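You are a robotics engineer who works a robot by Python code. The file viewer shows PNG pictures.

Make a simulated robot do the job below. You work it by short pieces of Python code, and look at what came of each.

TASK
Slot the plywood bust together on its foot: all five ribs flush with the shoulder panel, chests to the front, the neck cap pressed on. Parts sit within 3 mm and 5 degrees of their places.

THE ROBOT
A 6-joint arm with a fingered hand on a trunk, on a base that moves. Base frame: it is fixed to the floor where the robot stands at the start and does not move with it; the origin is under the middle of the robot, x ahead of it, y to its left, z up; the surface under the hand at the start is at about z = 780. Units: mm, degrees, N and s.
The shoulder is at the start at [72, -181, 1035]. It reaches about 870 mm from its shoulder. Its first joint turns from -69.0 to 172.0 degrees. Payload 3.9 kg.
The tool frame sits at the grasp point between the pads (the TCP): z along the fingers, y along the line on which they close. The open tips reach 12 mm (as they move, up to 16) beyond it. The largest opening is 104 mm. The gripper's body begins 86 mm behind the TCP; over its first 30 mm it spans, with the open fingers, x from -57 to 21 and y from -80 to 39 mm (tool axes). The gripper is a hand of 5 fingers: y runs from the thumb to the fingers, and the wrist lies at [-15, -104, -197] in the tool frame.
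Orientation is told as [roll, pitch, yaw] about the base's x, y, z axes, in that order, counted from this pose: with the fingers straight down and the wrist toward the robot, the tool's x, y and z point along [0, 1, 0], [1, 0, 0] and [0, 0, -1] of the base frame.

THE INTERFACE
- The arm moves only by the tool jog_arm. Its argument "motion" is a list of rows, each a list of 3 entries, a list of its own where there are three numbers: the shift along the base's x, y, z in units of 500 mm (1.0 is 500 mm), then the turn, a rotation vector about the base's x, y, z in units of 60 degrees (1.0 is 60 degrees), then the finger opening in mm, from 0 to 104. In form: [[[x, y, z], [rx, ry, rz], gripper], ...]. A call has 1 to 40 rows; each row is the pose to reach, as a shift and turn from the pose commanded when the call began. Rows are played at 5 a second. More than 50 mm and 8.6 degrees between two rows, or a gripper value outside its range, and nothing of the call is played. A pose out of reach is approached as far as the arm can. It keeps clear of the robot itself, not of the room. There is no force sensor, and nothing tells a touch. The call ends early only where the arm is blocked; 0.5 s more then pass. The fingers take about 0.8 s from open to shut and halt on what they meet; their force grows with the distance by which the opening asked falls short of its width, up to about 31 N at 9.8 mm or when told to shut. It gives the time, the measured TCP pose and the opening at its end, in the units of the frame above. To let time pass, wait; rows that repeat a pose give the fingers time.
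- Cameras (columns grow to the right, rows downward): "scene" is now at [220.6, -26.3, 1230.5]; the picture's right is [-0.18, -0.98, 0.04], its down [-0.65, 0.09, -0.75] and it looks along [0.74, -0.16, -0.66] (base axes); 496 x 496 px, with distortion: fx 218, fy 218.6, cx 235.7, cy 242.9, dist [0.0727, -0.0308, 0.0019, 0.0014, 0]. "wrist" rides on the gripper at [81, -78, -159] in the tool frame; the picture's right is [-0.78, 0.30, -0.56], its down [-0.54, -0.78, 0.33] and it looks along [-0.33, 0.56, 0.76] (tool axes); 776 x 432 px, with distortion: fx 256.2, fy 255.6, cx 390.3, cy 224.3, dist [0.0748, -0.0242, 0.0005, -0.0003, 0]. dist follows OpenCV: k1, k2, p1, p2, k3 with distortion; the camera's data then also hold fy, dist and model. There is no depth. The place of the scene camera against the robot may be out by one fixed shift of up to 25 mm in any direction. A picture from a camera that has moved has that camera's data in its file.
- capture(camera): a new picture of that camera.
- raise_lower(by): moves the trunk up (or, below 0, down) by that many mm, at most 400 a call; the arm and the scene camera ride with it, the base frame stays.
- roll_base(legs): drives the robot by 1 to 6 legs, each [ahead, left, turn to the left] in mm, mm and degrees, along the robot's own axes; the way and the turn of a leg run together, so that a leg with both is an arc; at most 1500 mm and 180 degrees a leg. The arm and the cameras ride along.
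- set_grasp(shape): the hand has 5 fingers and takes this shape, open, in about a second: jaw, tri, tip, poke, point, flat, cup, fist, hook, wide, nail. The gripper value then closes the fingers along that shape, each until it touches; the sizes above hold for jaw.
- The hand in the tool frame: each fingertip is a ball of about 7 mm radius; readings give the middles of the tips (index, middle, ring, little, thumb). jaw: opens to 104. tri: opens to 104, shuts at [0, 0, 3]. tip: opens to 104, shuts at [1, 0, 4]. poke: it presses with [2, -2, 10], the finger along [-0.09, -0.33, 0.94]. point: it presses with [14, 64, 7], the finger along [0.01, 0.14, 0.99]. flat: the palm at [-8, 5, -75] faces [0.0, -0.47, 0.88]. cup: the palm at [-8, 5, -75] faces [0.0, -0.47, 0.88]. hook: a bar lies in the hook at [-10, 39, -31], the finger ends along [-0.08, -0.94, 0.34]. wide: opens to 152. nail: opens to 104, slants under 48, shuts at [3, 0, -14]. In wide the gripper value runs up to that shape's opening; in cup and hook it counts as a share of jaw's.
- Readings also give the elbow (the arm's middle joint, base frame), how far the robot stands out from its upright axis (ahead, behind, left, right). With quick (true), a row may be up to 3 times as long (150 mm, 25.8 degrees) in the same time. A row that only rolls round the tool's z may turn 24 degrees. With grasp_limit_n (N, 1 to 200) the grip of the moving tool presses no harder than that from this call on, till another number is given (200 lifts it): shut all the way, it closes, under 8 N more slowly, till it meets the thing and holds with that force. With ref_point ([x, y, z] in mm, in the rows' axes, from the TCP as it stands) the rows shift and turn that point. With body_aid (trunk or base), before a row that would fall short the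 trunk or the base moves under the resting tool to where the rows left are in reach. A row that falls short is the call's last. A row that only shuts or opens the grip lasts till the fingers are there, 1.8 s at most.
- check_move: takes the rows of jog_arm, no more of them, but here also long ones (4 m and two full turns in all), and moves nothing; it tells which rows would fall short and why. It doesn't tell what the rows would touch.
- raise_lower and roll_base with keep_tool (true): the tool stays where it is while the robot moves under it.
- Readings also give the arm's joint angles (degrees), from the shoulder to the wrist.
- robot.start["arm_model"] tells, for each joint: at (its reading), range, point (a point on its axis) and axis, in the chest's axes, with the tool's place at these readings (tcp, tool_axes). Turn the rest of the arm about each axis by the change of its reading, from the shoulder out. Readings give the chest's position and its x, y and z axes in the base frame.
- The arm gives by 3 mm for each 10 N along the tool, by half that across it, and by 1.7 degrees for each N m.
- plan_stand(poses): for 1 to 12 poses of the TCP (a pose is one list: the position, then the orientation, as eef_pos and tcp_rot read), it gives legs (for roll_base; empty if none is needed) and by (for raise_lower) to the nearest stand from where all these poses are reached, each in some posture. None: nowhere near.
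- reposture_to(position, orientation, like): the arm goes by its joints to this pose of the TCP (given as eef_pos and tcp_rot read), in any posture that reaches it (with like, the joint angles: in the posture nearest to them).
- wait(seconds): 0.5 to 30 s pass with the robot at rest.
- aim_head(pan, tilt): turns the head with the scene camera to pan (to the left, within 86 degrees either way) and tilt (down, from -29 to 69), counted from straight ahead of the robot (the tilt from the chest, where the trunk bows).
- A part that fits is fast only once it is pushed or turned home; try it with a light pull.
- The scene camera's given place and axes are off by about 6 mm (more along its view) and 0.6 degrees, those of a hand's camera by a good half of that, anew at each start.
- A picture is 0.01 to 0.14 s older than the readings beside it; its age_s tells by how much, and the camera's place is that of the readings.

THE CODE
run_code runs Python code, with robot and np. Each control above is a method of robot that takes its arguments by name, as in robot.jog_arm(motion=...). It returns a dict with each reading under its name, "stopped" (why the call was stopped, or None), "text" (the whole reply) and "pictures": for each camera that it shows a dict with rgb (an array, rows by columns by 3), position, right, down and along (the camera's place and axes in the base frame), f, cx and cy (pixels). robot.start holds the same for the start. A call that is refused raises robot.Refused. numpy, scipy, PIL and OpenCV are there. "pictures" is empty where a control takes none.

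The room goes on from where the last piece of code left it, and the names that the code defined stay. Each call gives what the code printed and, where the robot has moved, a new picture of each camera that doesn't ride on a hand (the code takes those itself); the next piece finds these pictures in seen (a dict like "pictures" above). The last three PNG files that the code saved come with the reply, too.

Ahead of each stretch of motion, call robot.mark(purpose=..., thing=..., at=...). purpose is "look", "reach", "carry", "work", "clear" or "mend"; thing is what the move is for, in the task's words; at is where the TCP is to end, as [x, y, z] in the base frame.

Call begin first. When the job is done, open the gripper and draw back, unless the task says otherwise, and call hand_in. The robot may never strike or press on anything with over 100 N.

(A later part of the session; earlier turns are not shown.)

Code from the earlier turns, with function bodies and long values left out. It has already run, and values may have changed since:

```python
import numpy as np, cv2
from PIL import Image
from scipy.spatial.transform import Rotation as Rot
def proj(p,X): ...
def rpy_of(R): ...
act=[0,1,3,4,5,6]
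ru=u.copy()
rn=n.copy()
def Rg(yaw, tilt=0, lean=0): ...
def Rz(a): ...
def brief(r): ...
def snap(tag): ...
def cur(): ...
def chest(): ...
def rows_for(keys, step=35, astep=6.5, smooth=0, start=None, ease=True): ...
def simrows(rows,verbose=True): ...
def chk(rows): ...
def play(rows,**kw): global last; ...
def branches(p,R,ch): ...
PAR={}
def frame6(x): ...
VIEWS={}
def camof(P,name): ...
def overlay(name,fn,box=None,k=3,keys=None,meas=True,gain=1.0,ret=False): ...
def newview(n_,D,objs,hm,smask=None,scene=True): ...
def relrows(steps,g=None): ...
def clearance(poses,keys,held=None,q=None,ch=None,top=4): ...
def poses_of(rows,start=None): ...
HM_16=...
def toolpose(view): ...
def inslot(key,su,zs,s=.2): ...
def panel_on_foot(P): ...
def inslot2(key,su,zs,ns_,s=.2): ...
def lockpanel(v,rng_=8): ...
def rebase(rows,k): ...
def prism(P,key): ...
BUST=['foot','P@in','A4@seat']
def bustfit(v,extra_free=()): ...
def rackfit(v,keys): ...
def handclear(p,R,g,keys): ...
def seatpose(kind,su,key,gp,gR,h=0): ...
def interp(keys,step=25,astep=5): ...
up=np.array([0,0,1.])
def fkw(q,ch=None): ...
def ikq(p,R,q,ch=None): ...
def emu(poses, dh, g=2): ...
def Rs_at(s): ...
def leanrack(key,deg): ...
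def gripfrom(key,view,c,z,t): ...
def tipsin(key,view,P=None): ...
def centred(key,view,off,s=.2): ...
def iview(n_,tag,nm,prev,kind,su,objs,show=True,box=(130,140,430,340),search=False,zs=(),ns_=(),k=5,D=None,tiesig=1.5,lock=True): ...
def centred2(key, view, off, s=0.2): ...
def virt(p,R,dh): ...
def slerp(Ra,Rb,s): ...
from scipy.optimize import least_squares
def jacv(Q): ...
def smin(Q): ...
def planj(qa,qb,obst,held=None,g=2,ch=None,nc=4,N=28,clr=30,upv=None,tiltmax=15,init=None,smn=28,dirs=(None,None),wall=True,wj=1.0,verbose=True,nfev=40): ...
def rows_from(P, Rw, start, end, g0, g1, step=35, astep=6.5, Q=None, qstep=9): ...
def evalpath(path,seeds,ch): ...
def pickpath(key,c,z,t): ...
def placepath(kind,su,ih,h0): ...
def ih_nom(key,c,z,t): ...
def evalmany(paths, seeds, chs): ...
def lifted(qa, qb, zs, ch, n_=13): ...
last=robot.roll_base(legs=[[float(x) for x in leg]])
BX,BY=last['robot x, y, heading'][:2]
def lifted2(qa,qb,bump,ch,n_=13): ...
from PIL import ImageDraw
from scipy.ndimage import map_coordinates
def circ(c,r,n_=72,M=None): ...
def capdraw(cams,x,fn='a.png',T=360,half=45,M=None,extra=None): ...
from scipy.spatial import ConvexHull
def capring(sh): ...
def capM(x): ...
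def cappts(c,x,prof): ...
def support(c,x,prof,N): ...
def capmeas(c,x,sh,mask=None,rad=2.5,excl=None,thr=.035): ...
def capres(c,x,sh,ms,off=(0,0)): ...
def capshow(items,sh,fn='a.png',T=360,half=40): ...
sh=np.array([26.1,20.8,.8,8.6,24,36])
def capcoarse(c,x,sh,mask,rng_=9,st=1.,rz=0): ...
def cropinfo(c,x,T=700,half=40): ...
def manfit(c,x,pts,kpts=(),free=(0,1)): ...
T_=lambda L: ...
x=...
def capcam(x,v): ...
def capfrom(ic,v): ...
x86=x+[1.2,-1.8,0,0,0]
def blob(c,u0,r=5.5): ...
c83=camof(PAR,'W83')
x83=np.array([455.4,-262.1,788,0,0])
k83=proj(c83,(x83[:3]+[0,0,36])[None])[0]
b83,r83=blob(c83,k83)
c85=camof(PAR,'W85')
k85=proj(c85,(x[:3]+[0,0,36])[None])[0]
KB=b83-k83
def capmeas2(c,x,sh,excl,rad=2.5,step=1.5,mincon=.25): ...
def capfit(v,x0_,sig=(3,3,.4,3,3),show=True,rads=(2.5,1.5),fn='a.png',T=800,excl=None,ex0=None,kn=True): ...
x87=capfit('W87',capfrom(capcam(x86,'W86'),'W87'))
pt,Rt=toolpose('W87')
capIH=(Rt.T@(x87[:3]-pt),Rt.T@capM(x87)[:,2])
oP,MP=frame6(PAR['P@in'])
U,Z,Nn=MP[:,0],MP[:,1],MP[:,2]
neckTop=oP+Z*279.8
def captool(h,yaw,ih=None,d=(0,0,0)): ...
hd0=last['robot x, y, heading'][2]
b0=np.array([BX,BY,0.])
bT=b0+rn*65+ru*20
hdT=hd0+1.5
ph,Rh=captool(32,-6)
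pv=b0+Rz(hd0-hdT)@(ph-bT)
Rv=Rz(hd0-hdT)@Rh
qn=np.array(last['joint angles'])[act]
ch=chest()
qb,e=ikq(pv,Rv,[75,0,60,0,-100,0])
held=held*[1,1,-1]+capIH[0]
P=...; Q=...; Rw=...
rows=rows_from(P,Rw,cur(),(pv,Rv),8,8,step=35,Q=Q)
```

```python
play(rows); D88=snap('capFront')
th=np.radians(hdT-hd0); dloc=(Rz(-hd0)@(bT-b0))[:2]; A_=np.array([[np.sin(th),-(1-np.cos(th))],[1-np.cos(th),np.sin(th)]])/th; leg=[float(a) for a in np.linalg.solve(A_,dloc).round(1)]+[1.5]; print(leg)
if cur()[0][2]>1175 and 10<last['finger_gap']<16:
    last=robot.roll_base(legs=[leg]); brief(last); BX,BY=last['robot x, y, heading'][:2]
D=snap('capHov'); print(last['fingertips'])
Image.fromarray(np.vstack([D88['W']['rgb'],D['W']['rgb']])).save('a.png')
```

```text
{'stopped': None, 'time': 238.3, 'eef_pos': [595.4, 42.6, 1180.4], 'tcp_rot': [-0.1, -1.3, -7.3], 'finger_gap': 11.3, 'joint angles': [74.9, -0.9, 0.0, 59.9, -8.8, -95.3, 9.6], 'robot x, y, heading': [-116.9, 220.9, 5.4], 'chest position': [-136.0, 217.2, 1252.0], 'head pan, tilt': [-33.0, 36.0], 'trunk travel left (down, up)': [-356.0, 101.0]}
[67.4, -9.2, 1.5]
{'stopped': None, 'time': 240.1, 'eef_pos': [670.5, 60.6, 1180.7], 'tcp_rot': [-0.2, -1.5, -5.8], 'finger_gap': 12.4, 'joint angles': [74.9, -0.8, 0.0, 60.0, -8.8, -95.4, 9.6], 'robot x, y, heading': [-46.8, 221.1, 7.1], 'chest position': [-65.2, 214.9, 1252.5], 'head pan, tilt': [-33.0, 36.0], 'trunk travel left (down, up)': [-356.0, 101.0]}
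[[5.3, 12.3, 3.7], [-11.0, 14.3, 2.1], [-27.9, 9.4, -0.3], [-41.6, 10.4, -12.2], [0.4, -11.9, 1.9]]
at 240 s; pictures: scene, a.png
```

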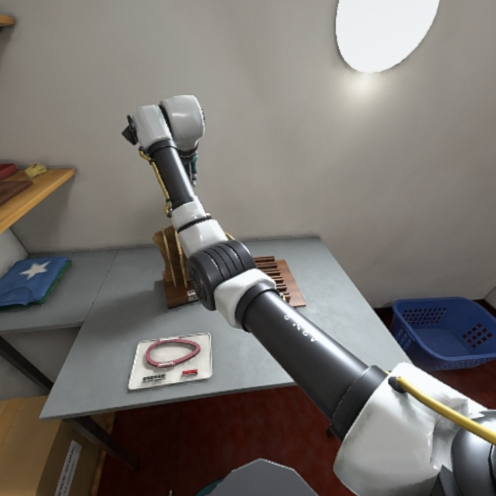

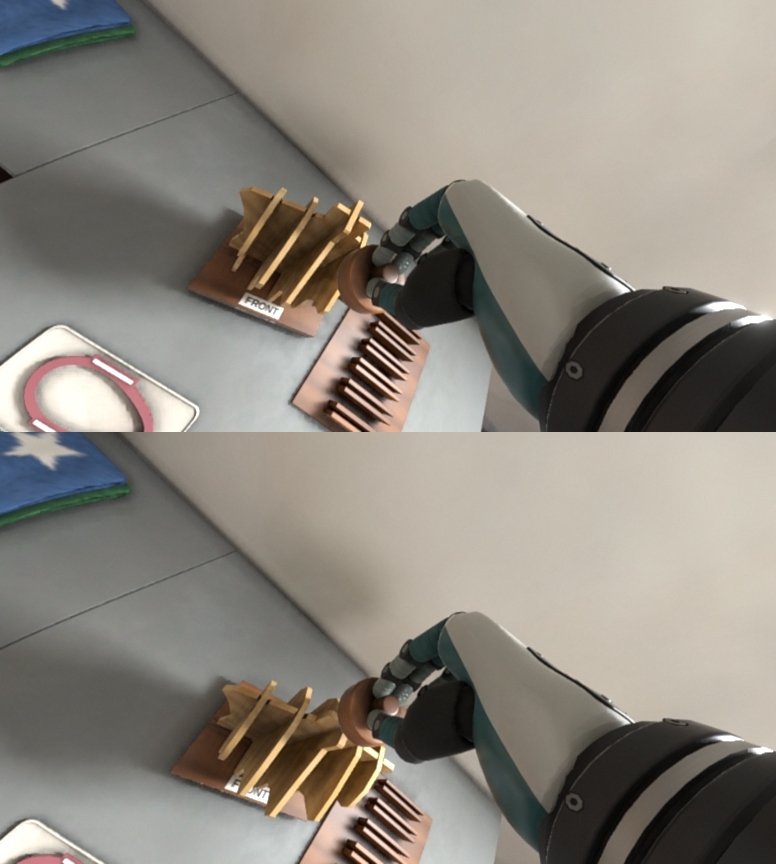

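```python
import cv2
c87=camof(PAR,'W87'); Uc=cappts(c87,x87,capring(sh)[0]); mk=np.zeros(HM_16.shape,np.uint8); cv2.fillConvexPoly(mk,Uc[ConvexHull(Uc).vertices].round().astype(np.int32),1); HM_cap=(cv2.dilate(mk,np.ones((7,7),np.uint8))>0)|HM_16
newview(88,D88,BUST,HM_cap,scene=False); newview(89,D,BUST,HM_cap,scene=False)
def neckin(v):
    oP,MP=frame6(PAR['P@in']); return oP+MP[:,1]*279.8,MP
for v in ('W88','W89'):
    bustfit(v); pt,Rt=toolpose(v); nt,MP=neckin(v); print('neck',nt.round(1),'tool off',(pt-VIEWS[v]['r']['eef_pos']).round(1),'neck in tool',(Rt.T@(nt-pt)).round(1))
    overlay(v,'a.png' if v=='W88' else 'b.png',(170,170,420,400),4,gain=1.1)
x89=capfit('W89',capfrom(capcam(x87,'W87'),'W89'),fn='c.png',ex0=lambda u:u[0]>376 or (u[1]>272 and u[0]<380),T=600)
print('cap rel. neck u,z,n',((x89[:3]-nt)@MP).round(1),np.degrees(capM(x89)[:,2]@MP).round(1))
```

```text
coarse view W88 [ 0.113 -1.35  -0.02   2.64 ]
{'W88': (386, 0.24)}
P [674.22  58.81 839.34  -6.1   -1.12  -0.02] foot [674.92  59.34  -5.93 819.72] v [ 0.02 -0.17 -0.01 -0.13  0.04  0.06] {}
neck [ 668.8   59.5 1119.1] tool off [0.5 0.3 0.1] neck in tool [25.6 68.8 63. ]
coarse view W89 [ 0.11  1.31 -2.68  1.31]
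{'W89': (445, 0.25)}
P [674.01  58.83 838.99  -6.09  -1.17  -0.07] foot [674.69  59.38  -5.95 819.71] v [ 0.74 -1.08  0.2  -0.22 -0.15 -0.02] {}
neck [ 668.4   59.8 1118.7] tool off [ 1.9 -0.3  1.1] neck in tool [-0.7 -5.9 62.9]
cap [ 672.    60.1 1147.     2.8   -2.2] n 32 res 0.19 bias 0.56 blob [2.55 4.8 ] knob in tool [-1.9 -1.5  3.7] axis in tool [-3.3 -0.1]
cap rel. neck u,z,n [ 0.7 28.2  4.1] [-3.1 57.2 -0.7]
at 240 s; pictures: a.png, b.png, c.png
```

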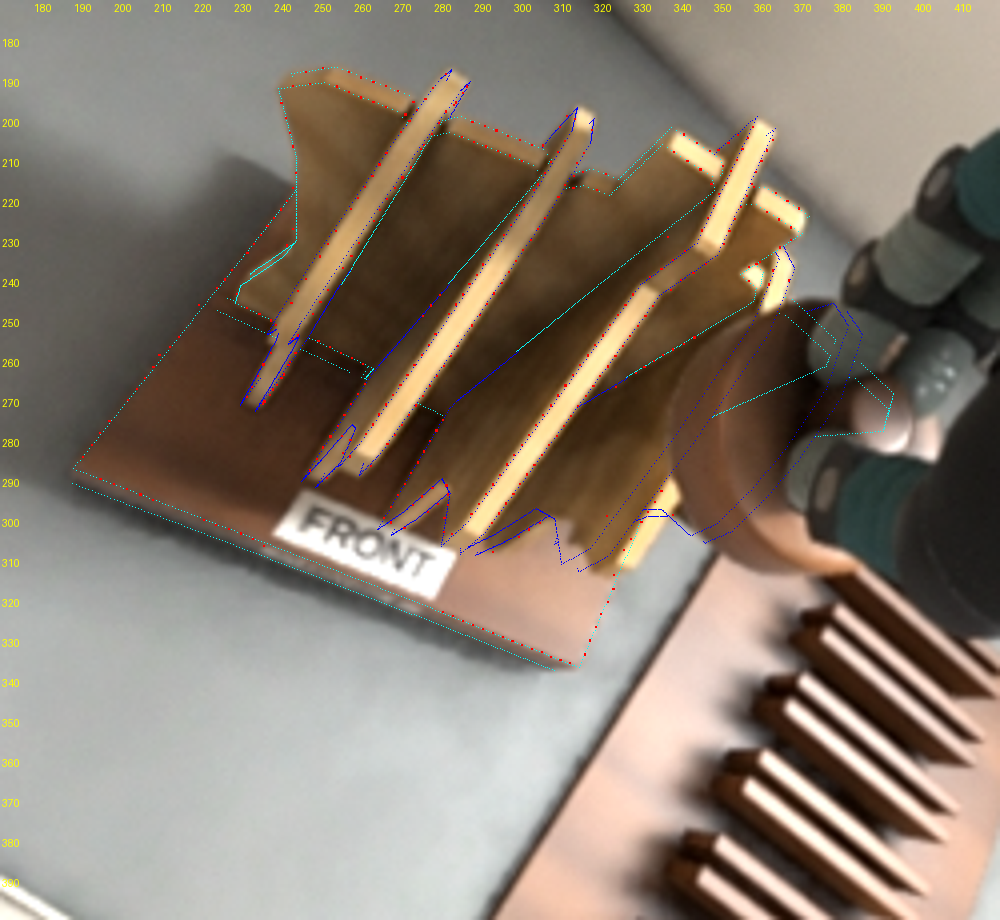

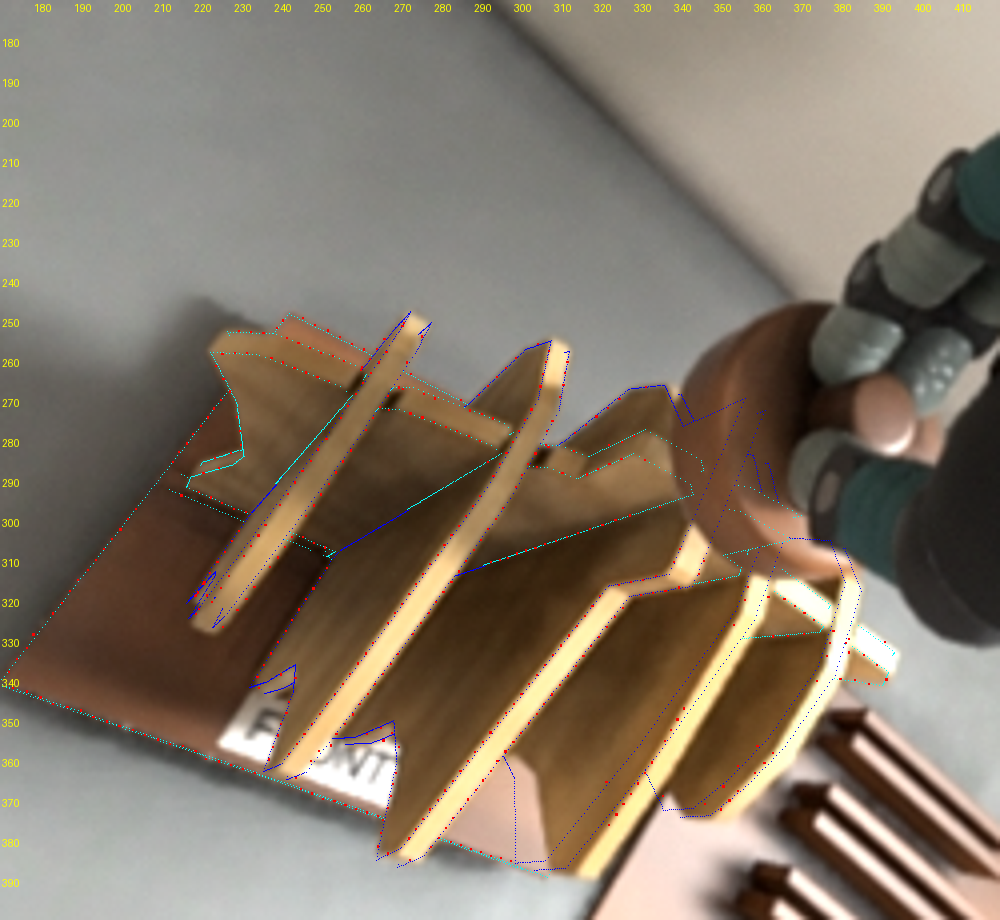

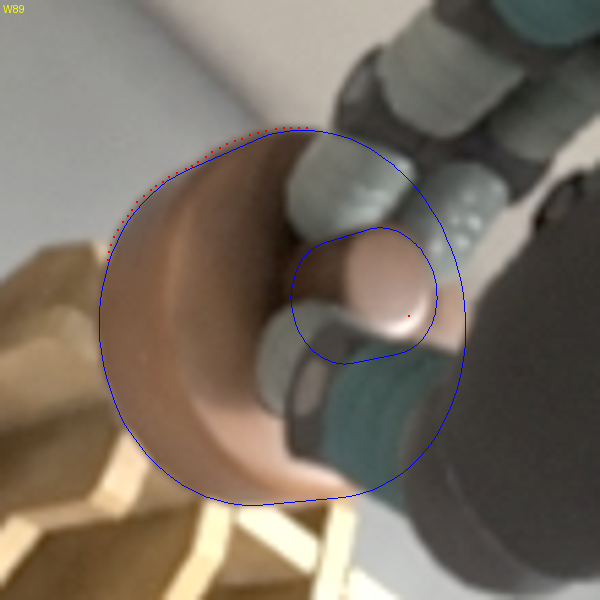

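```python
ic87=capcam(x87,'W87')
def capcmp(vs,ic,fn='a.png',box=(325,232,415,322),k=5.3,extra=None):
    tiles=[]
    for v in vs:
        c=camof(PAR,v); xx=capfrom(ic,v); T=int((box[2]-box[0])*k); k_=T/(box[2]-box[0])
        a=np.asarray(Image.fromarray(np.asarray(c['rgb'])).crop(box).resize((T,int((box[3]-box[1])*k_)),Image.BICUBIC)); a=Image.fromarray((255*(a/255.)**.8).astype(np.uint8)); dr=ImageDraw.Draw(a); dr.text((3,3),v,fill=(255,255,0)); M=capM(xx)
        for rr,zz,col in ((26.1,0,(0,255,255)),(26.1,20.4,(0,0,255)),(8.6,24,(0,255,0)),(7.3,36,(255,0,0))):
            for p_ in (proj(c,circ(xx[:3]+M[:,2]*zz,rr,90,M))+.5-box[:2])*k_: dr.point(tuple(p_),fill=col)
        tiles.append(np.asarray(a))
    Image.fromarray(np.hstack(tiles)).save(fn)
capcmp(['W87','W88','W89'],ic87)
```

```text
at 240 s; pictures: a.png
```

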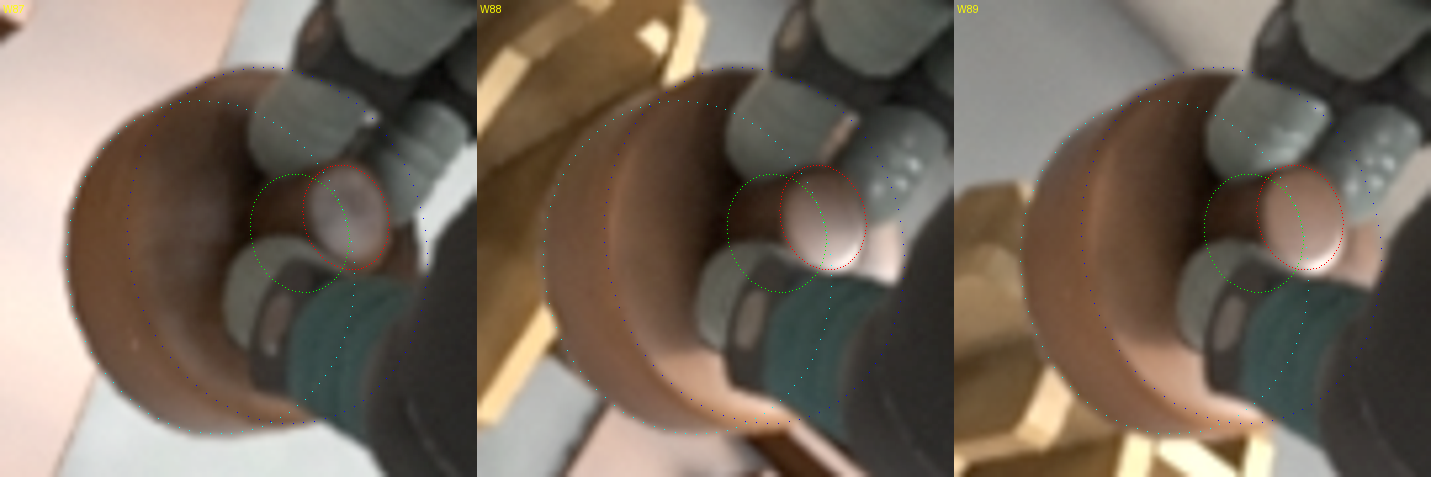

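```python
def caprel(v,ic=None):
    xx=capfrom(ic or ic87,v); nt,MP=neckin(v); r=(xx[:3]-nt)@MP; a=np.degrees(capM(xx)[:,2]@MP); print('cap rel. neck: u %.1f n %.1f h %.1f | tilt toward u %.1f n %.1f'%(r[0],r[2],r[1],a[0],a[2])); return r,a,MP
r,a,MP=caprel('W89'); U,Z,Nn=MP[:,0],MP[:,1],MP[:,2]
d=-r[0]*U-r[2]*Nn; dz=r[1]-6; rv=np.cross(capM(capfrom(ic87,'W89'))[:,2],Z); rv=np.degrees(rv); print(rv)
rows=relrows([(d*.4-Z*dz*.15,rv*.4),(d*.85-Z*dz*.5,rv*.85),(d-Z*dz*.85,rv),(d-Z*dz,rv)]); chk(rows); play(rows)
D=snap('capLow'); newview(90,D,BUST,HM_cap,scene=False); bustfit('W90'); caprel('W90')
overlay('W90','b.png',(190,210,420,420),4.5,gain=1.1); capcmp(['W89','W90'],ic87,k=7)
```

```text
cap rel. neck: u 0.7 n 4.8 h 28.2 | tilt toward u -0.3 n -0.4
[-0.29844574  0.46360031 -0.00759002]
rows 4 min margin 19.5 max dq 1.2 err 0.0 end [ 71.  -1.  63.  -9. -95.  10.]
every row is in reach
{'stopped': None, 'time': 241.3, 'eef_pos': [666.8, 59.8, 1155.6], 'tcp_rot': [-0.6, -1.1, -5.8], 'finger_gap': 12.4, 'joint angles': [71.3, -0.9, 0.0, 62.9, -9.2, -95.0, 9.4], 'robot x, y, heading': [-46.9, 221.1, 7.1], 'chest position': [-65.6, 214.9, 1252.5], 'head pan, tilt': [-33.0, 36.0], 'trunk travel left (down, up)': [-356.0, 101.0]}
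coarse view W90 [ 0.111 -1.35  -1.35   2.64 ]
{'W90': (380, 0.24)}
P [673.81  58.86 839.04  -6.07  -1.11   0.  ] foot [674.6   59.33  -5.95 819.68] v [ 0.73 -1.   -1.02 -0.15 -0.06 -0.05] {}
cap rel. neck: u -0.7 n -0.2 h 5.2 | tilt toward u 0.1 n -0.2
at 241 s; pictures: scene, b.png, a.png
```

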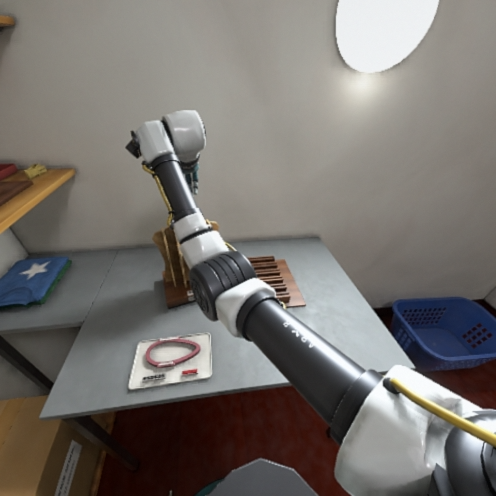

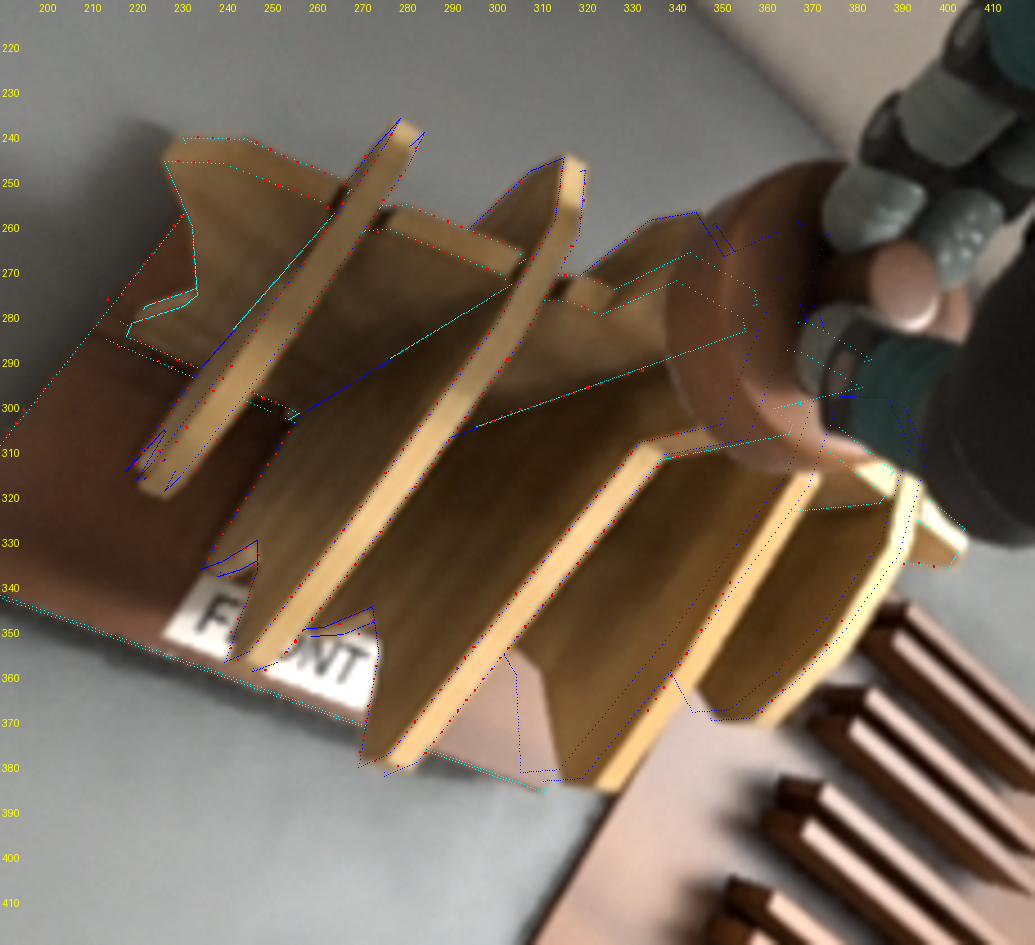

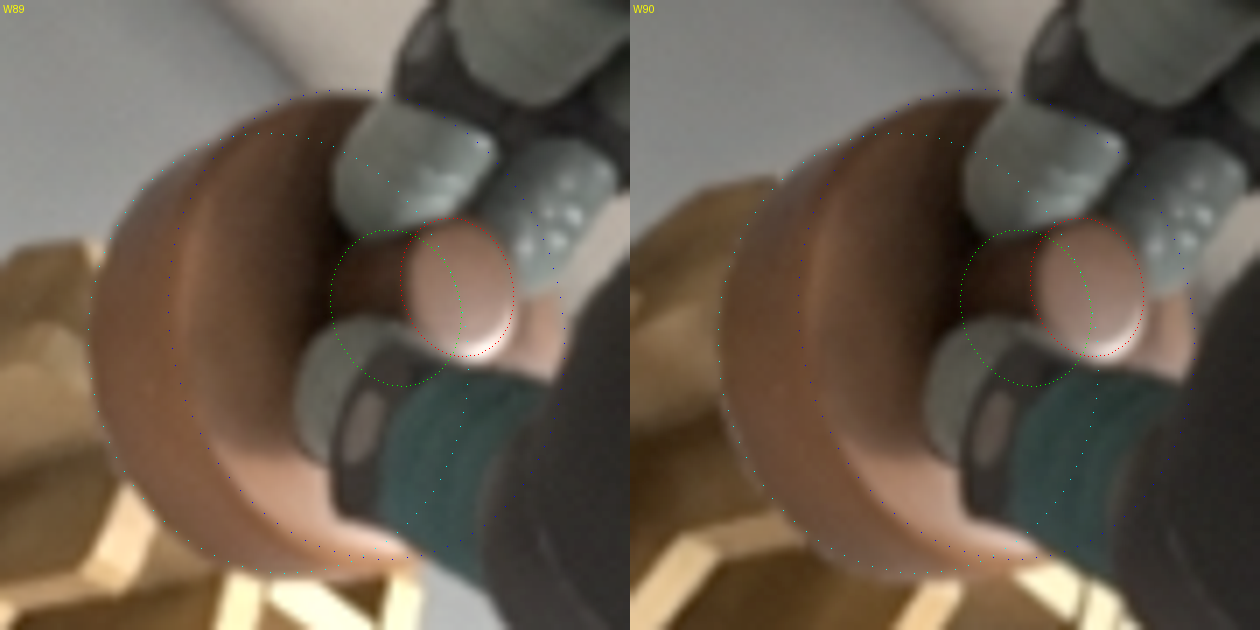

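```python
r,a,MP=caprel('W90'); U,Z,Nn=MP[:,0],MP[:,1],MP[:,2]; d=.7*U
rows=relrows([d-Z*s for s in (2,6,10,13)]); play(rows); print(last['fingertips'])
D=snap('capOn'); newview(91,D,BUST,HM_cap,scene=False); bustfit('W91'); caprel('W91')
overlay('W91','b.png',(190,210,420,420),4.5,gain=1.1); capcmp(['W90','W91'],ic87,k=7)
```

```text
cap rel. neck: u -0.7 n -0.2 h 5.2 | tilt toward u 0.1 n -0.2
{'stopped': None, 'time': 242.4, 'eef_pos': [665.6, 61.6, 1144.2], 'tcp_rot': [-0.6, -1.1, -5.8], 'finger_gap': 12.4, 'joint angles': [69.6, -1.0, 0.0, 63.9, -9.2, -94.3, 9.6], 'robot x, y, heading': [-46.9, 221.1, 7.1], 'chest position': [-65.6, 215.0, 1252.5], 'head pan, tilt': [-33.0, 36.0], 'trunk travel left (down, up)': [-356.0, 101.0]}
[[5.3, 12.3, 3.7], [-11.0, 14.3, 2.1], [-27.9, 9.4, -0.3], [-41.6, 10.4, -12.2], [0.4, -11.9, 1.9]]
coarse view W91 [ 0.105  1.31  -0.02   1.31 ]
{'W91': (379, 0.24)}
P [674.06  58.98 839.22  -6.07  -0.87  -0.06] foot [674.47  59.51  -6.07 819.67] v [ 1.13 -0.31  0.26 -0.16 -0.18  0.12] {}
cap rel. neck: u 0.4 n -1.3 h -7.1 | tilt toward u 0.1 n -0.3
at 242 s; pictures: scene, b.png, a.png
```

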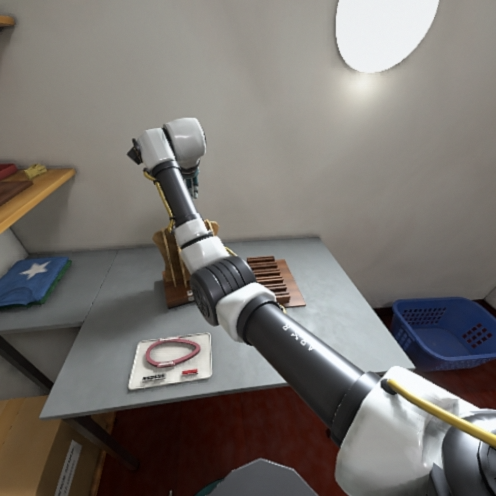

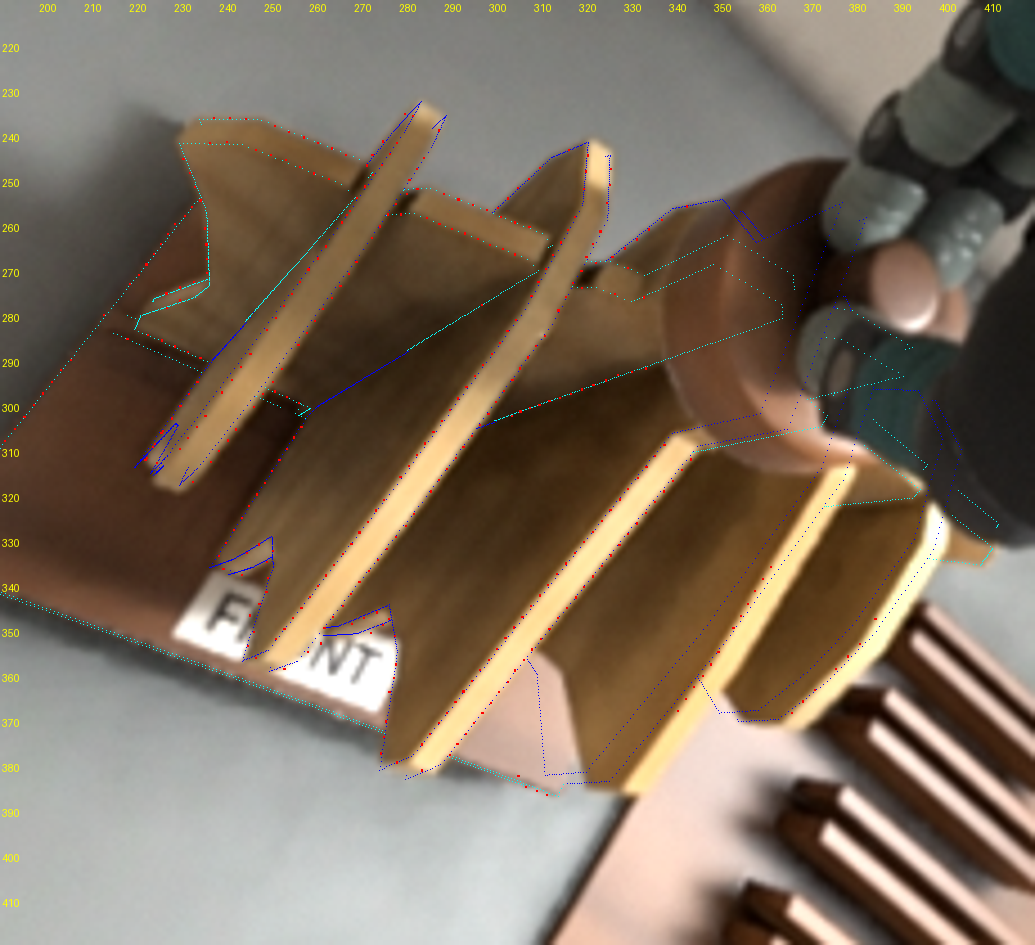

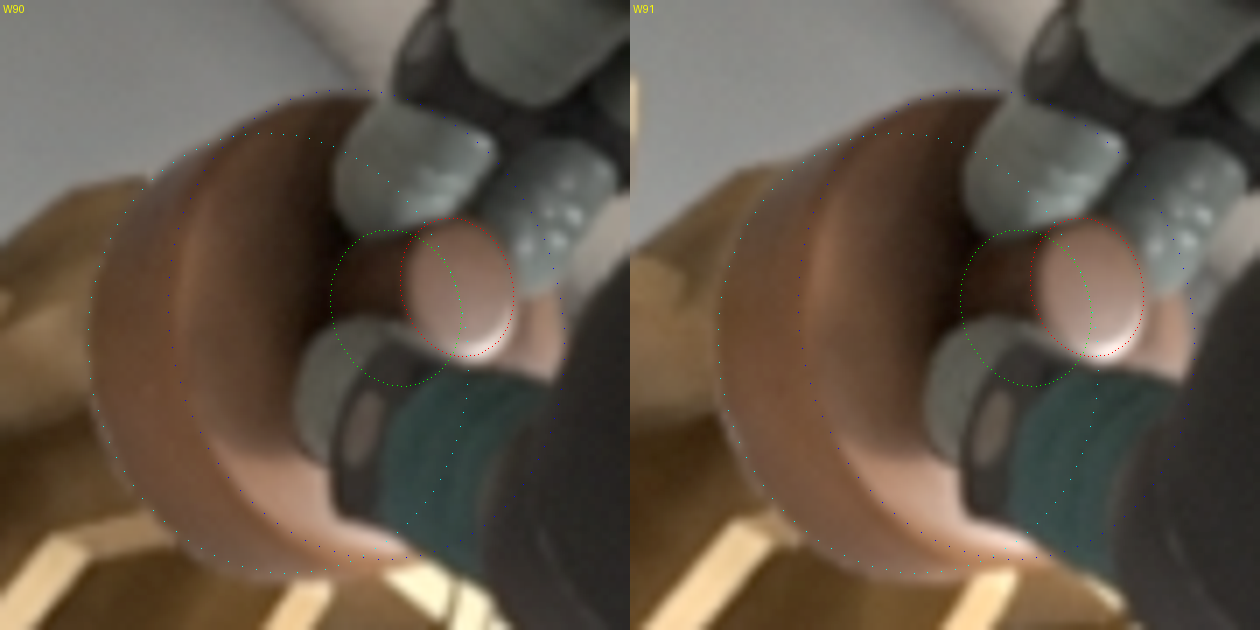

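```python
r,a,MP=caprel('W91'); U,Z,Nn=MP[:,0],MP[:,1],MP[:,2]; d=.8*Nn-.3*U; zc=1156.5-13
robot.mark(purpose='work',thing='neck cap',at=[round(float(a)) for a in cur()[0]-Z*16])
rows=relrows([d-Z*s for s in (3,7,10,12)]); play(rows); print(last['fingertips'])
D=snap('capOn2'); newview(92,D,BUST,HM_cap,scene=False); bustfit('W92'); caprel('W92')
capcmp(['W91','W92'],ic87,k=7)
```

```text
cap rel. neck: u 0.4 n -1.3 h -7.1 | tilt toward u 0.1 n -0.3
{'stopped': None, 'time': 243.7, 'eef_pos': [669.1, 60.3, 1141.4], 'tcp_rot': [-0.3, -1.8, -5.6], 'finger_gap': 10.7, 'joint angles': [69.4, -0.8, 0.0, 63.0, -9.0, -92.7, 9.7], 'robot x, y, heading': [-46.9, 221.1, 7.1], 'chest position': [-69.7, 215.8, 1251.3], 'head pan, tilt': [-33.0, 36.0], 'trunk travel left (down, up)': [-356.0, 101.0]}
[[5.3, 12.3, 3.7], [-11.0, 14.3, 2.1], [-27.9, 9.4, -0.3], [-41.6, 10.4, -12.2], [-0.3, -10.1, 3.3]]
coarse view W92 [ 0.105 -4.01   1.31   6.63 ]
{'W92': (389, 0.25)}
P [673.91  58.81 839.1   -6.2   -0.4    0.09] foot [674.41  59.43  -6.1  819.65] v [ 0.48 -0.88 -1.1  -0.11 -0.04  0.01] {}
cap rel. neck: u 1.2 n -1.5 h -10.0 | tilt toward u 0.1 n -1.3
at 244 s; pictures: scene, a.png
```

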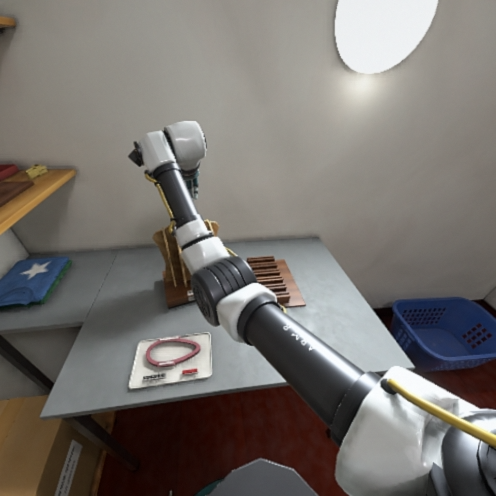

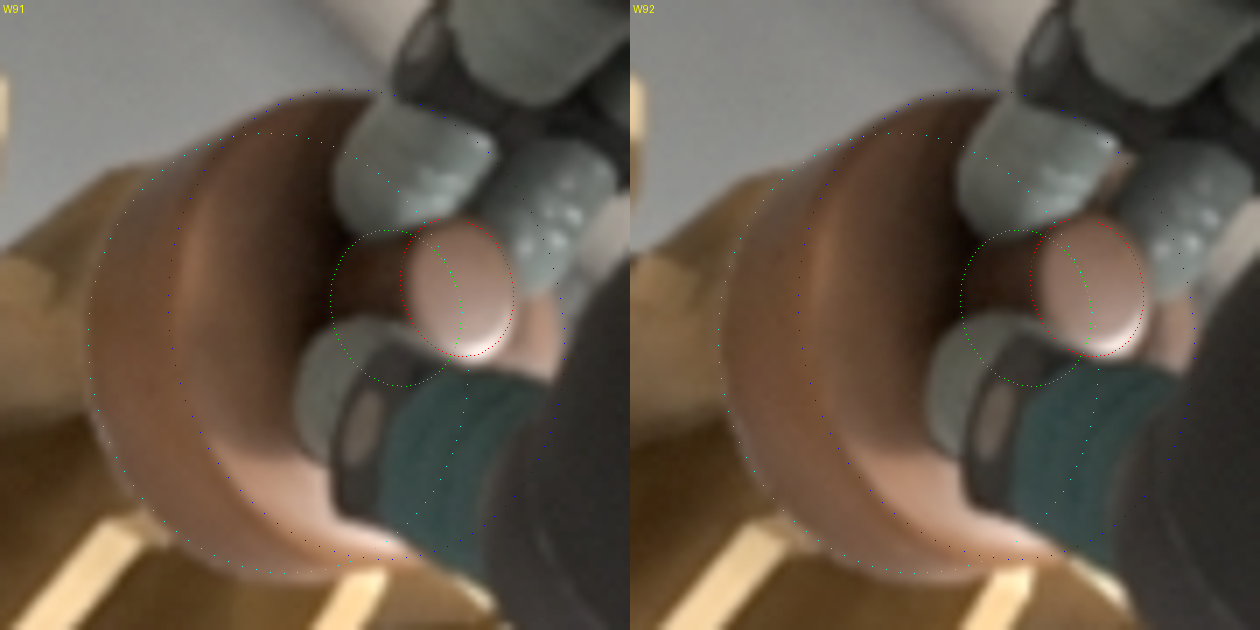

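```python
r,a,MP=caprel('W92'); U,Z,Nn=MP[:,0],MP[:,1],MP[:,2]; d=-2.0*Nn-.3*U
rows=relrows([d*.4-Z*2.5,d*.8-Z*5,d-Z*6.5,d-Z*6.5]); play(rows); print(last['fingertips'],last['chest axes'][0])
D=snap('capOn3'); newview(93,D,BUST,HM_cap,scene=False); bustfit('W93'); caprel('W93')
capcmp(['W92','W93'],ic87,k=7)
```

```text
cap rel. neck: u 1.2 n -1.5 h -10.0 | tilt toward u 0.1 n -1.3
{'stopped': None, 'time': 244.9, 'eef_pos': [666.3, 61.3, 1140.2], 'tcp_rot': [-0.1, -2.3, -5.7], 'finger_gap': 11.9, 'joint angles': [68.5, -0.9, 0.0, 64.7, -9.1, -92.9, 9.7], 'robot x, y, heading': [-46.9, 221.1, 7.1], 'chest position': [-69.8, 217.6, 1252.3], 'head pan, tilt': [-33.0, 36.0], 'trunk travel left (down, up)': [-356.0, 101.0]}
[[5.3, 12.3, 3.7], [-11.0, 14.3, 2.1], [-27.8, 7.9, -0.3], [-41.6, 10.4, -12.2], [0.1, -11.3, 1.6]] [0.9919, 0.1236, -0.0279]
coarse view W93 [ 0.106  2.64  -4.01  -1.35 ]
{'W93': (382, 0.24)}
P [673.46  58.83 839.05  -6.32  -1.    -0.01] foot [674.33  59.4   -6.13 819.64] v [ 0.47 -0.74 -0.56 -0.14 -0.04 -0.02] {}
cap rel. neck: u 1.3 n -1.6 h -10.4 | tilt toward u -0.1 n -1.4
at 245 s; pictures: scene, a.png
```

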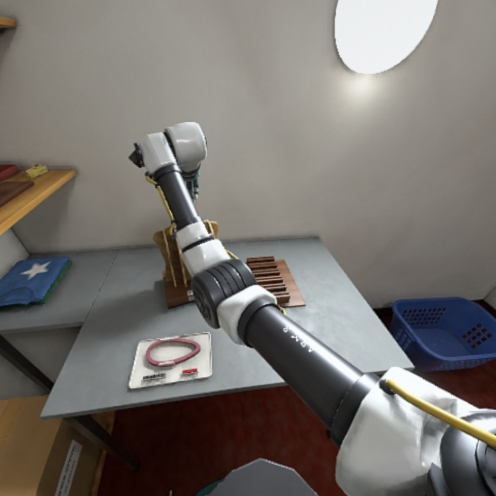

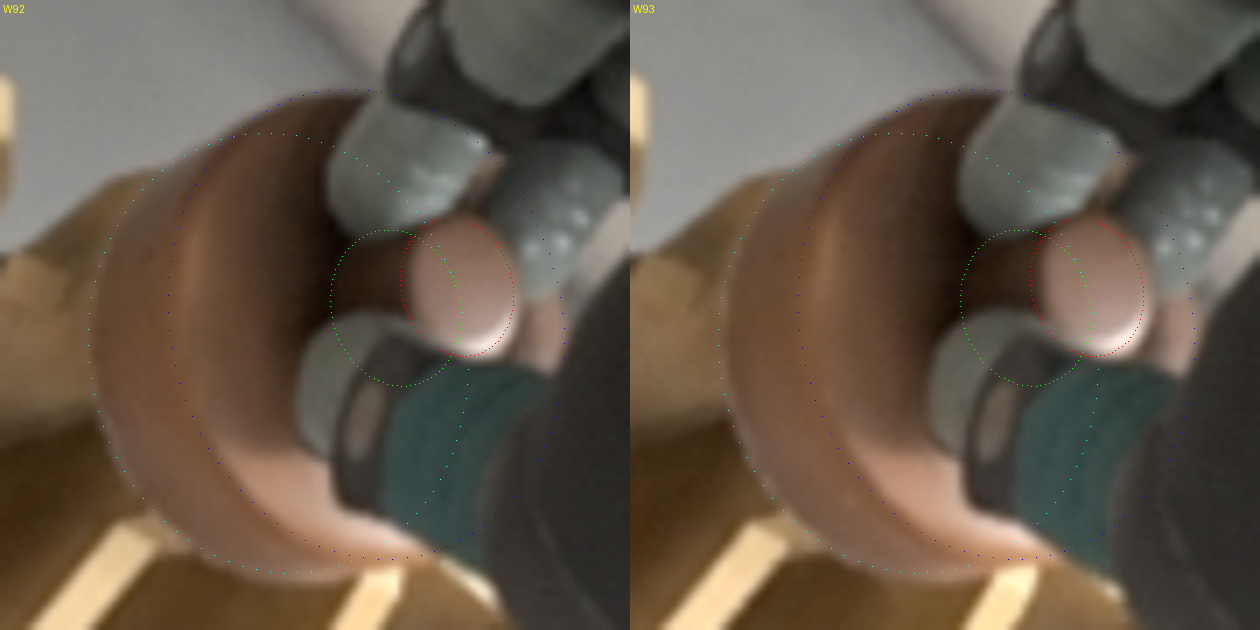

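```python
r,a,MP=caprel('W93'); U,Z,Nn=MP[:,0],MP[:,1],MP[:,2]; d=1.8*Nn-.3*U
rows=relrows([d*.3+Z*5,d*.7+Z*10,d+Z*14,d+Z*17,d+Z*19.5,d+Z*21]); play(rows,grasp_limit_n=2); print(last['fingertips'])
D=snap('capPull'); newview(94,D,BUST,HM_cap,scene=False); bustfit('W94'); caprel('W94')
capcmp(['W93','W94'],ic87,k=7); overlay('W94','b.png',(190,210,420,420),4.5,gain=1.1)
```

```text
cap rel. neck: u 1.3 n -1.6 h -10.4 | tilt toward u -0.1 n -1.4
{'stopped': None, 'time': 246.6, 'eef_pos': [664.9, 58.9, 1149.1], 'tcp_rot': [-0.4, -1.1, -5.6], 'finger_gap': 10.6, 'joint angles': [70.4, -0.9, 0.0, 63.3, -9.1, -94.6, 9.5], 'robot x, y, heading': [-46.9, 221.1, 7.1], 'chest position': [-66.1, 215.1, 1251.9], 'head pan, tilt': [-33.0, 36.0], 'trunk travel left (down, up)': [-356.0, 101.0]}
[[6.2, 12.7, 4.2], [-10.8, 15.1, 3.8], [-27.8, 7.9, -0.3], [-41.6, 10.4, -12.2], [0.1, -10.9, 3.0]]
coarse view W94 [ 0.101  1.31  -1.35  -4.01 ]
{'W94': (243, 0.44)}
P [673.59  58.26 838.09  -7.08  -0.85  -0.76] foot [674.39  59.54  -6.34 819.56] v [ 3.05 -0.84 -3.18 -0.26  0.1  -0.02] {}
cap rel. neck: u -3.8 n -2.3 h 2.1 | tilt toward u -0.9 n -0.3
at 247 s; pictures: scene, a.png, b.png
```

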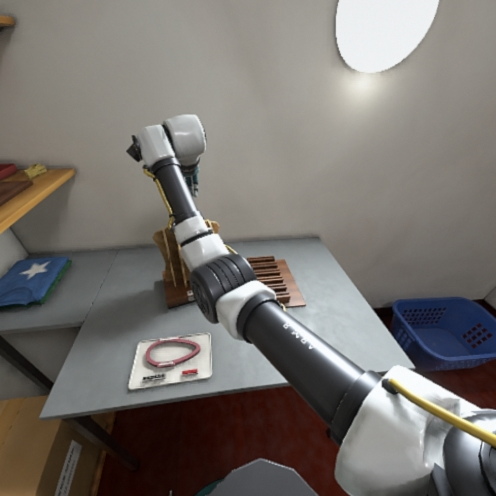

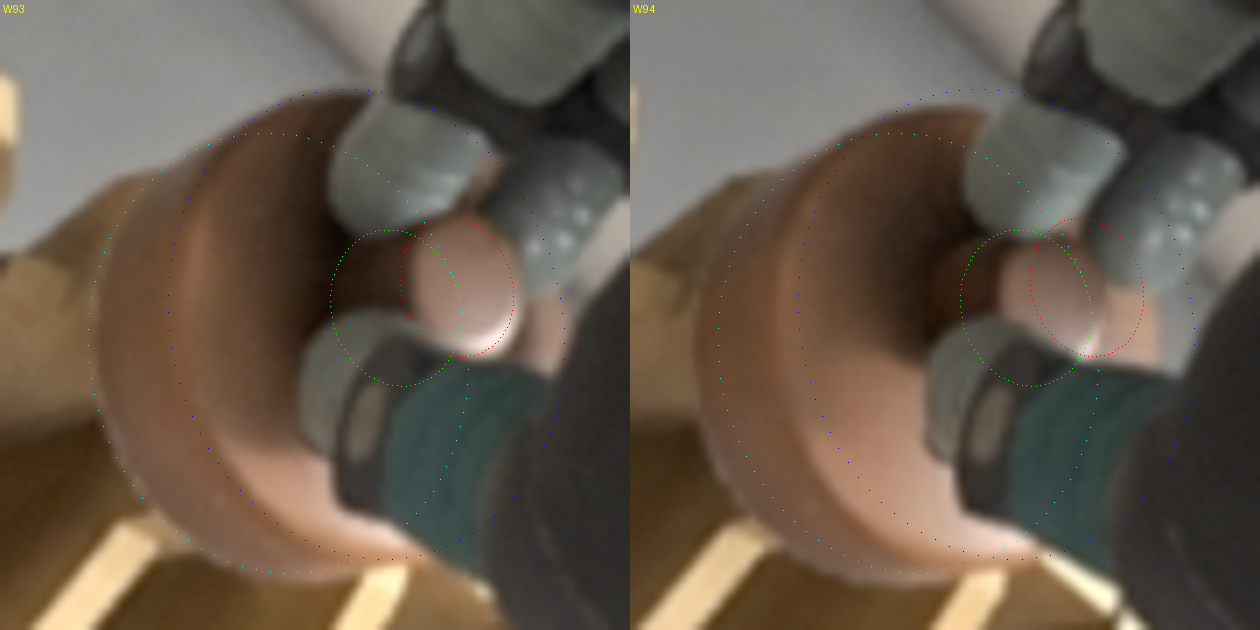

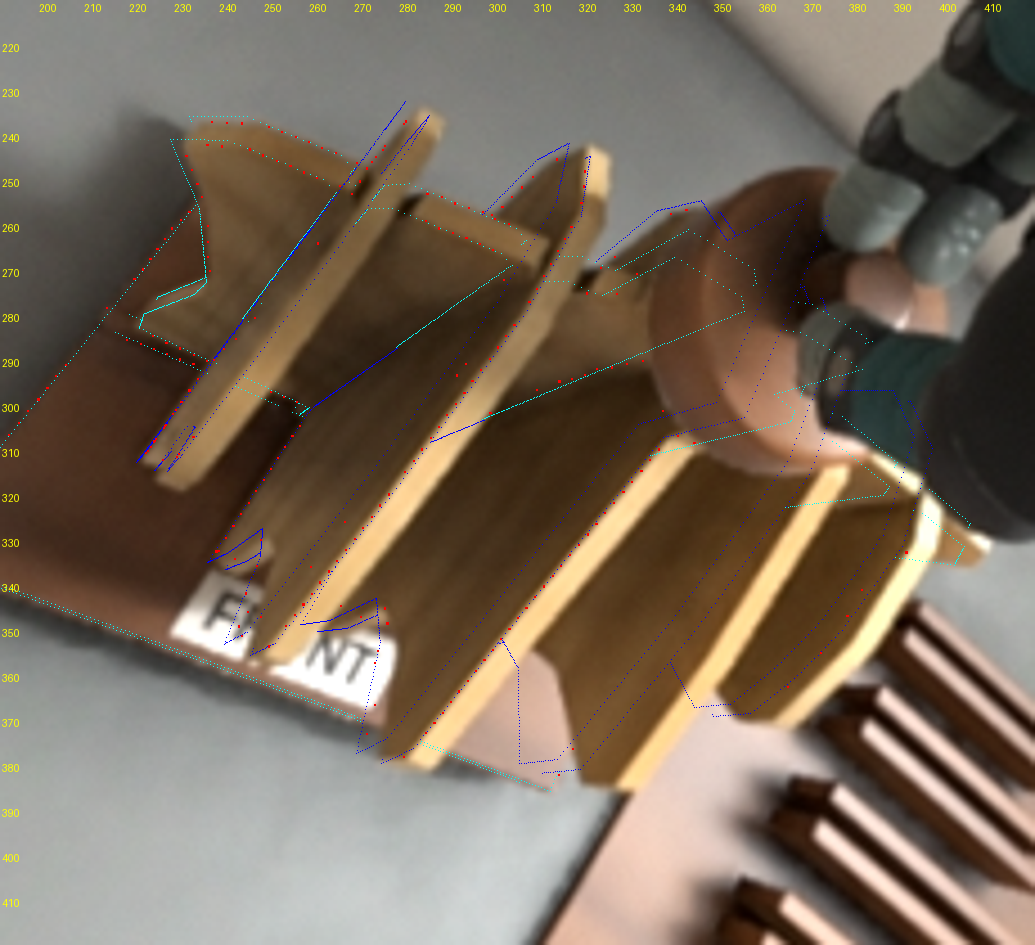

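```python
PAR['P@in'][:]=[673.9,58.9,839.2,-6.1,-1.15,0]; PAR['foot'][:]=[674.5,59.4,-6.05,819.66]
nt,MP=neckin('W94'); p,R=cur(); c94=dict(camof(PAR,'W90')); pt,Rt=toolpose('W90')
def camat(p_,R_):
    q=dict(c94); M=R_@Rt.T; q.update(position=p_+M@(c94['position']-pt),right=M@c94['right'],down=M@c94['down'],along=M@c94['along']); return q
qn=np.array(last['joint angles'])[act]; ch=chest()
pts=np.array([nt+[0,0,26],nt+[0,0,-280],nt+MP@[100,-70,0],nt+MP@[-100,-70,0]])
for pe,yaw,t in (([520,-170,1120],-19,25),([500,-150,1080],-19,35),([480,-130,1060],-15,40),([470,-100,1060],-5,40),([480,-150,1030],-10,45)):
    Re=Rg(yaw,t); q,e=ikq(np.array(pe,float),Re,[45,40,90,45,-80,30]); cm=camat(np.array(pe,float),Re)
    print(pe,yaw,t,q.round(0),round(e,1),smin(q).round(0),proj(cm,pts).round(0).tolist(),'elev',np.degrees(np.arcsin((cm['position']-nt)[2]/np.linalg.norm(cm['position']-nt))).round(0))
```

```text
[520, -170, 1120] -19 25 [ 25.  67. 105.  65. -76.  49.] 0.0 [-33.] [[101.0, 73.0], [231.0, 249.0], [62.0, 143.0], [265.0, 179.0]] elev 31.0
[500, -150, 1080] -19 35 [ -6.  95. 112.  81. -32.  63.] 36.6 [14.] [[138.0, 68.0], [271.0, 248.0], [117.0, 150.0], [290.0, 163.0]] elev 23.0
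[480, -130, 1060] -15 40 [ -0.  79. 115.  82. -40.  54.] 66.3 [-18.] [[188.0, 51.0], [303.0, 235.0], [172.0, 136.0], [321.0, 143.0]] elev 18.0
[470, -100, 1060] -5 40 [-18. 105. 114. 102. -14.  46.] 35.8 [7.] [[269.0, 35.0], [340.0, 221.0], [241.0, 113.0], [374.0, 133.0]] elev 19.0
[480, -150, 1030] -10 45 [-19. 104.  95. 158. -20.  -8.] 27.5 [-2.] [[180.0, 33.0], [310.0, 227.0], [181.0, 125.0], [314.0, 125.0]] elev 12.0
at 247 s; pictures: none, as the robot has not moved
```

```python
pe=np.array([545,-185,1100.]); Re=Rg(-20,20); U,Z,Nn=MP[:,0],MP[:,1],MP[:,2]
keys=[(p+Z*28,R,32),(p+Z*45+np.array([-35,-60,0]),slerp(R,Re,.25),40),(pe,Re,45)]
r2=rows_for(keys,step=35,astep=6,smooth=1.2); 
for r_ in r2: r_[2]=max(r_[2],30.)
rows=relrows([np.zeros(3)],g=30)+r2
ok=chk(rows); o=simrows(rows,False); print(smin(o[:,:6]).round(0)); clearance(poses_of(rows)[2:],BUST)
print([np.round(a[0]-(nt+Z*26)) for a in poses_of(rows)[:7]]); print(proj(camat(pe,Re),pts).round(0))
if ok:
    robot.mark(purpose='clear',thing='neck cap',at=[round(float(a)) for a in pe]); play(rows,grasp_limit_n=12)
    D=snap('final'); Image.fromarray(D['W']['rgb']).save('a.png')
    Image.fromarray(np.asarray(D['S']['rgb'])[180:320,130:270]).resize((840,840),Image.BICUBIC).save('b.png')
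```

```text
rows 13 min margin 8.4 max dq 7.9 err 0.0 end [ 35.  53.  97.  51. -86.  39.]
every row is in reach
[-88. -88. -90. -95. -96. -94. -88. -82. -75. -68. -61. -55. -52.]
joint margin 8 [('P@in', (49.2, 'index', 0)), ('A3@seat', (49.5, 'index', 0)), ('A1@seat', (89.3, 'middle', 0)), ('A5@seat', (100.1, 'index', 0))] q [ 35.  53.  97.  51. -86.  39.]
[array([-3., -1.,  4.]), array([-5., -5., 14.]), array([-14., -18.,  33.]), array([-27., -40.,  42.]), array([-41., -66.,  41.]), array([-53., -92.,  33.]), array([ -65., -117.,   20.])]
[[  7.  31.]
 [190. 247.]
 [-30. 118.]
 [227. 172.]]
{'stopped': None, 'time': 250.4, 'eef_pos': [545.4, -184.7, 1101.4], 'tcp_rot': [19.8, 0.3, -20.3], 'finger_gap': 43.9, 'joint angles': [35.8, 52.3, 0.0, 97.9, 49.7, -88.2, 39.5], 'robot x, y, heading': [-46.9, 221.1, 7.1], 'chest position': [-66.7, 211.8, 1252.8], 'head pan, tilt': [-33.0, 36.0], 'trunk travel left (down, up)': [-356.0, 101.0]}
at 250 s; pictures: scene, a.png, b.png
```

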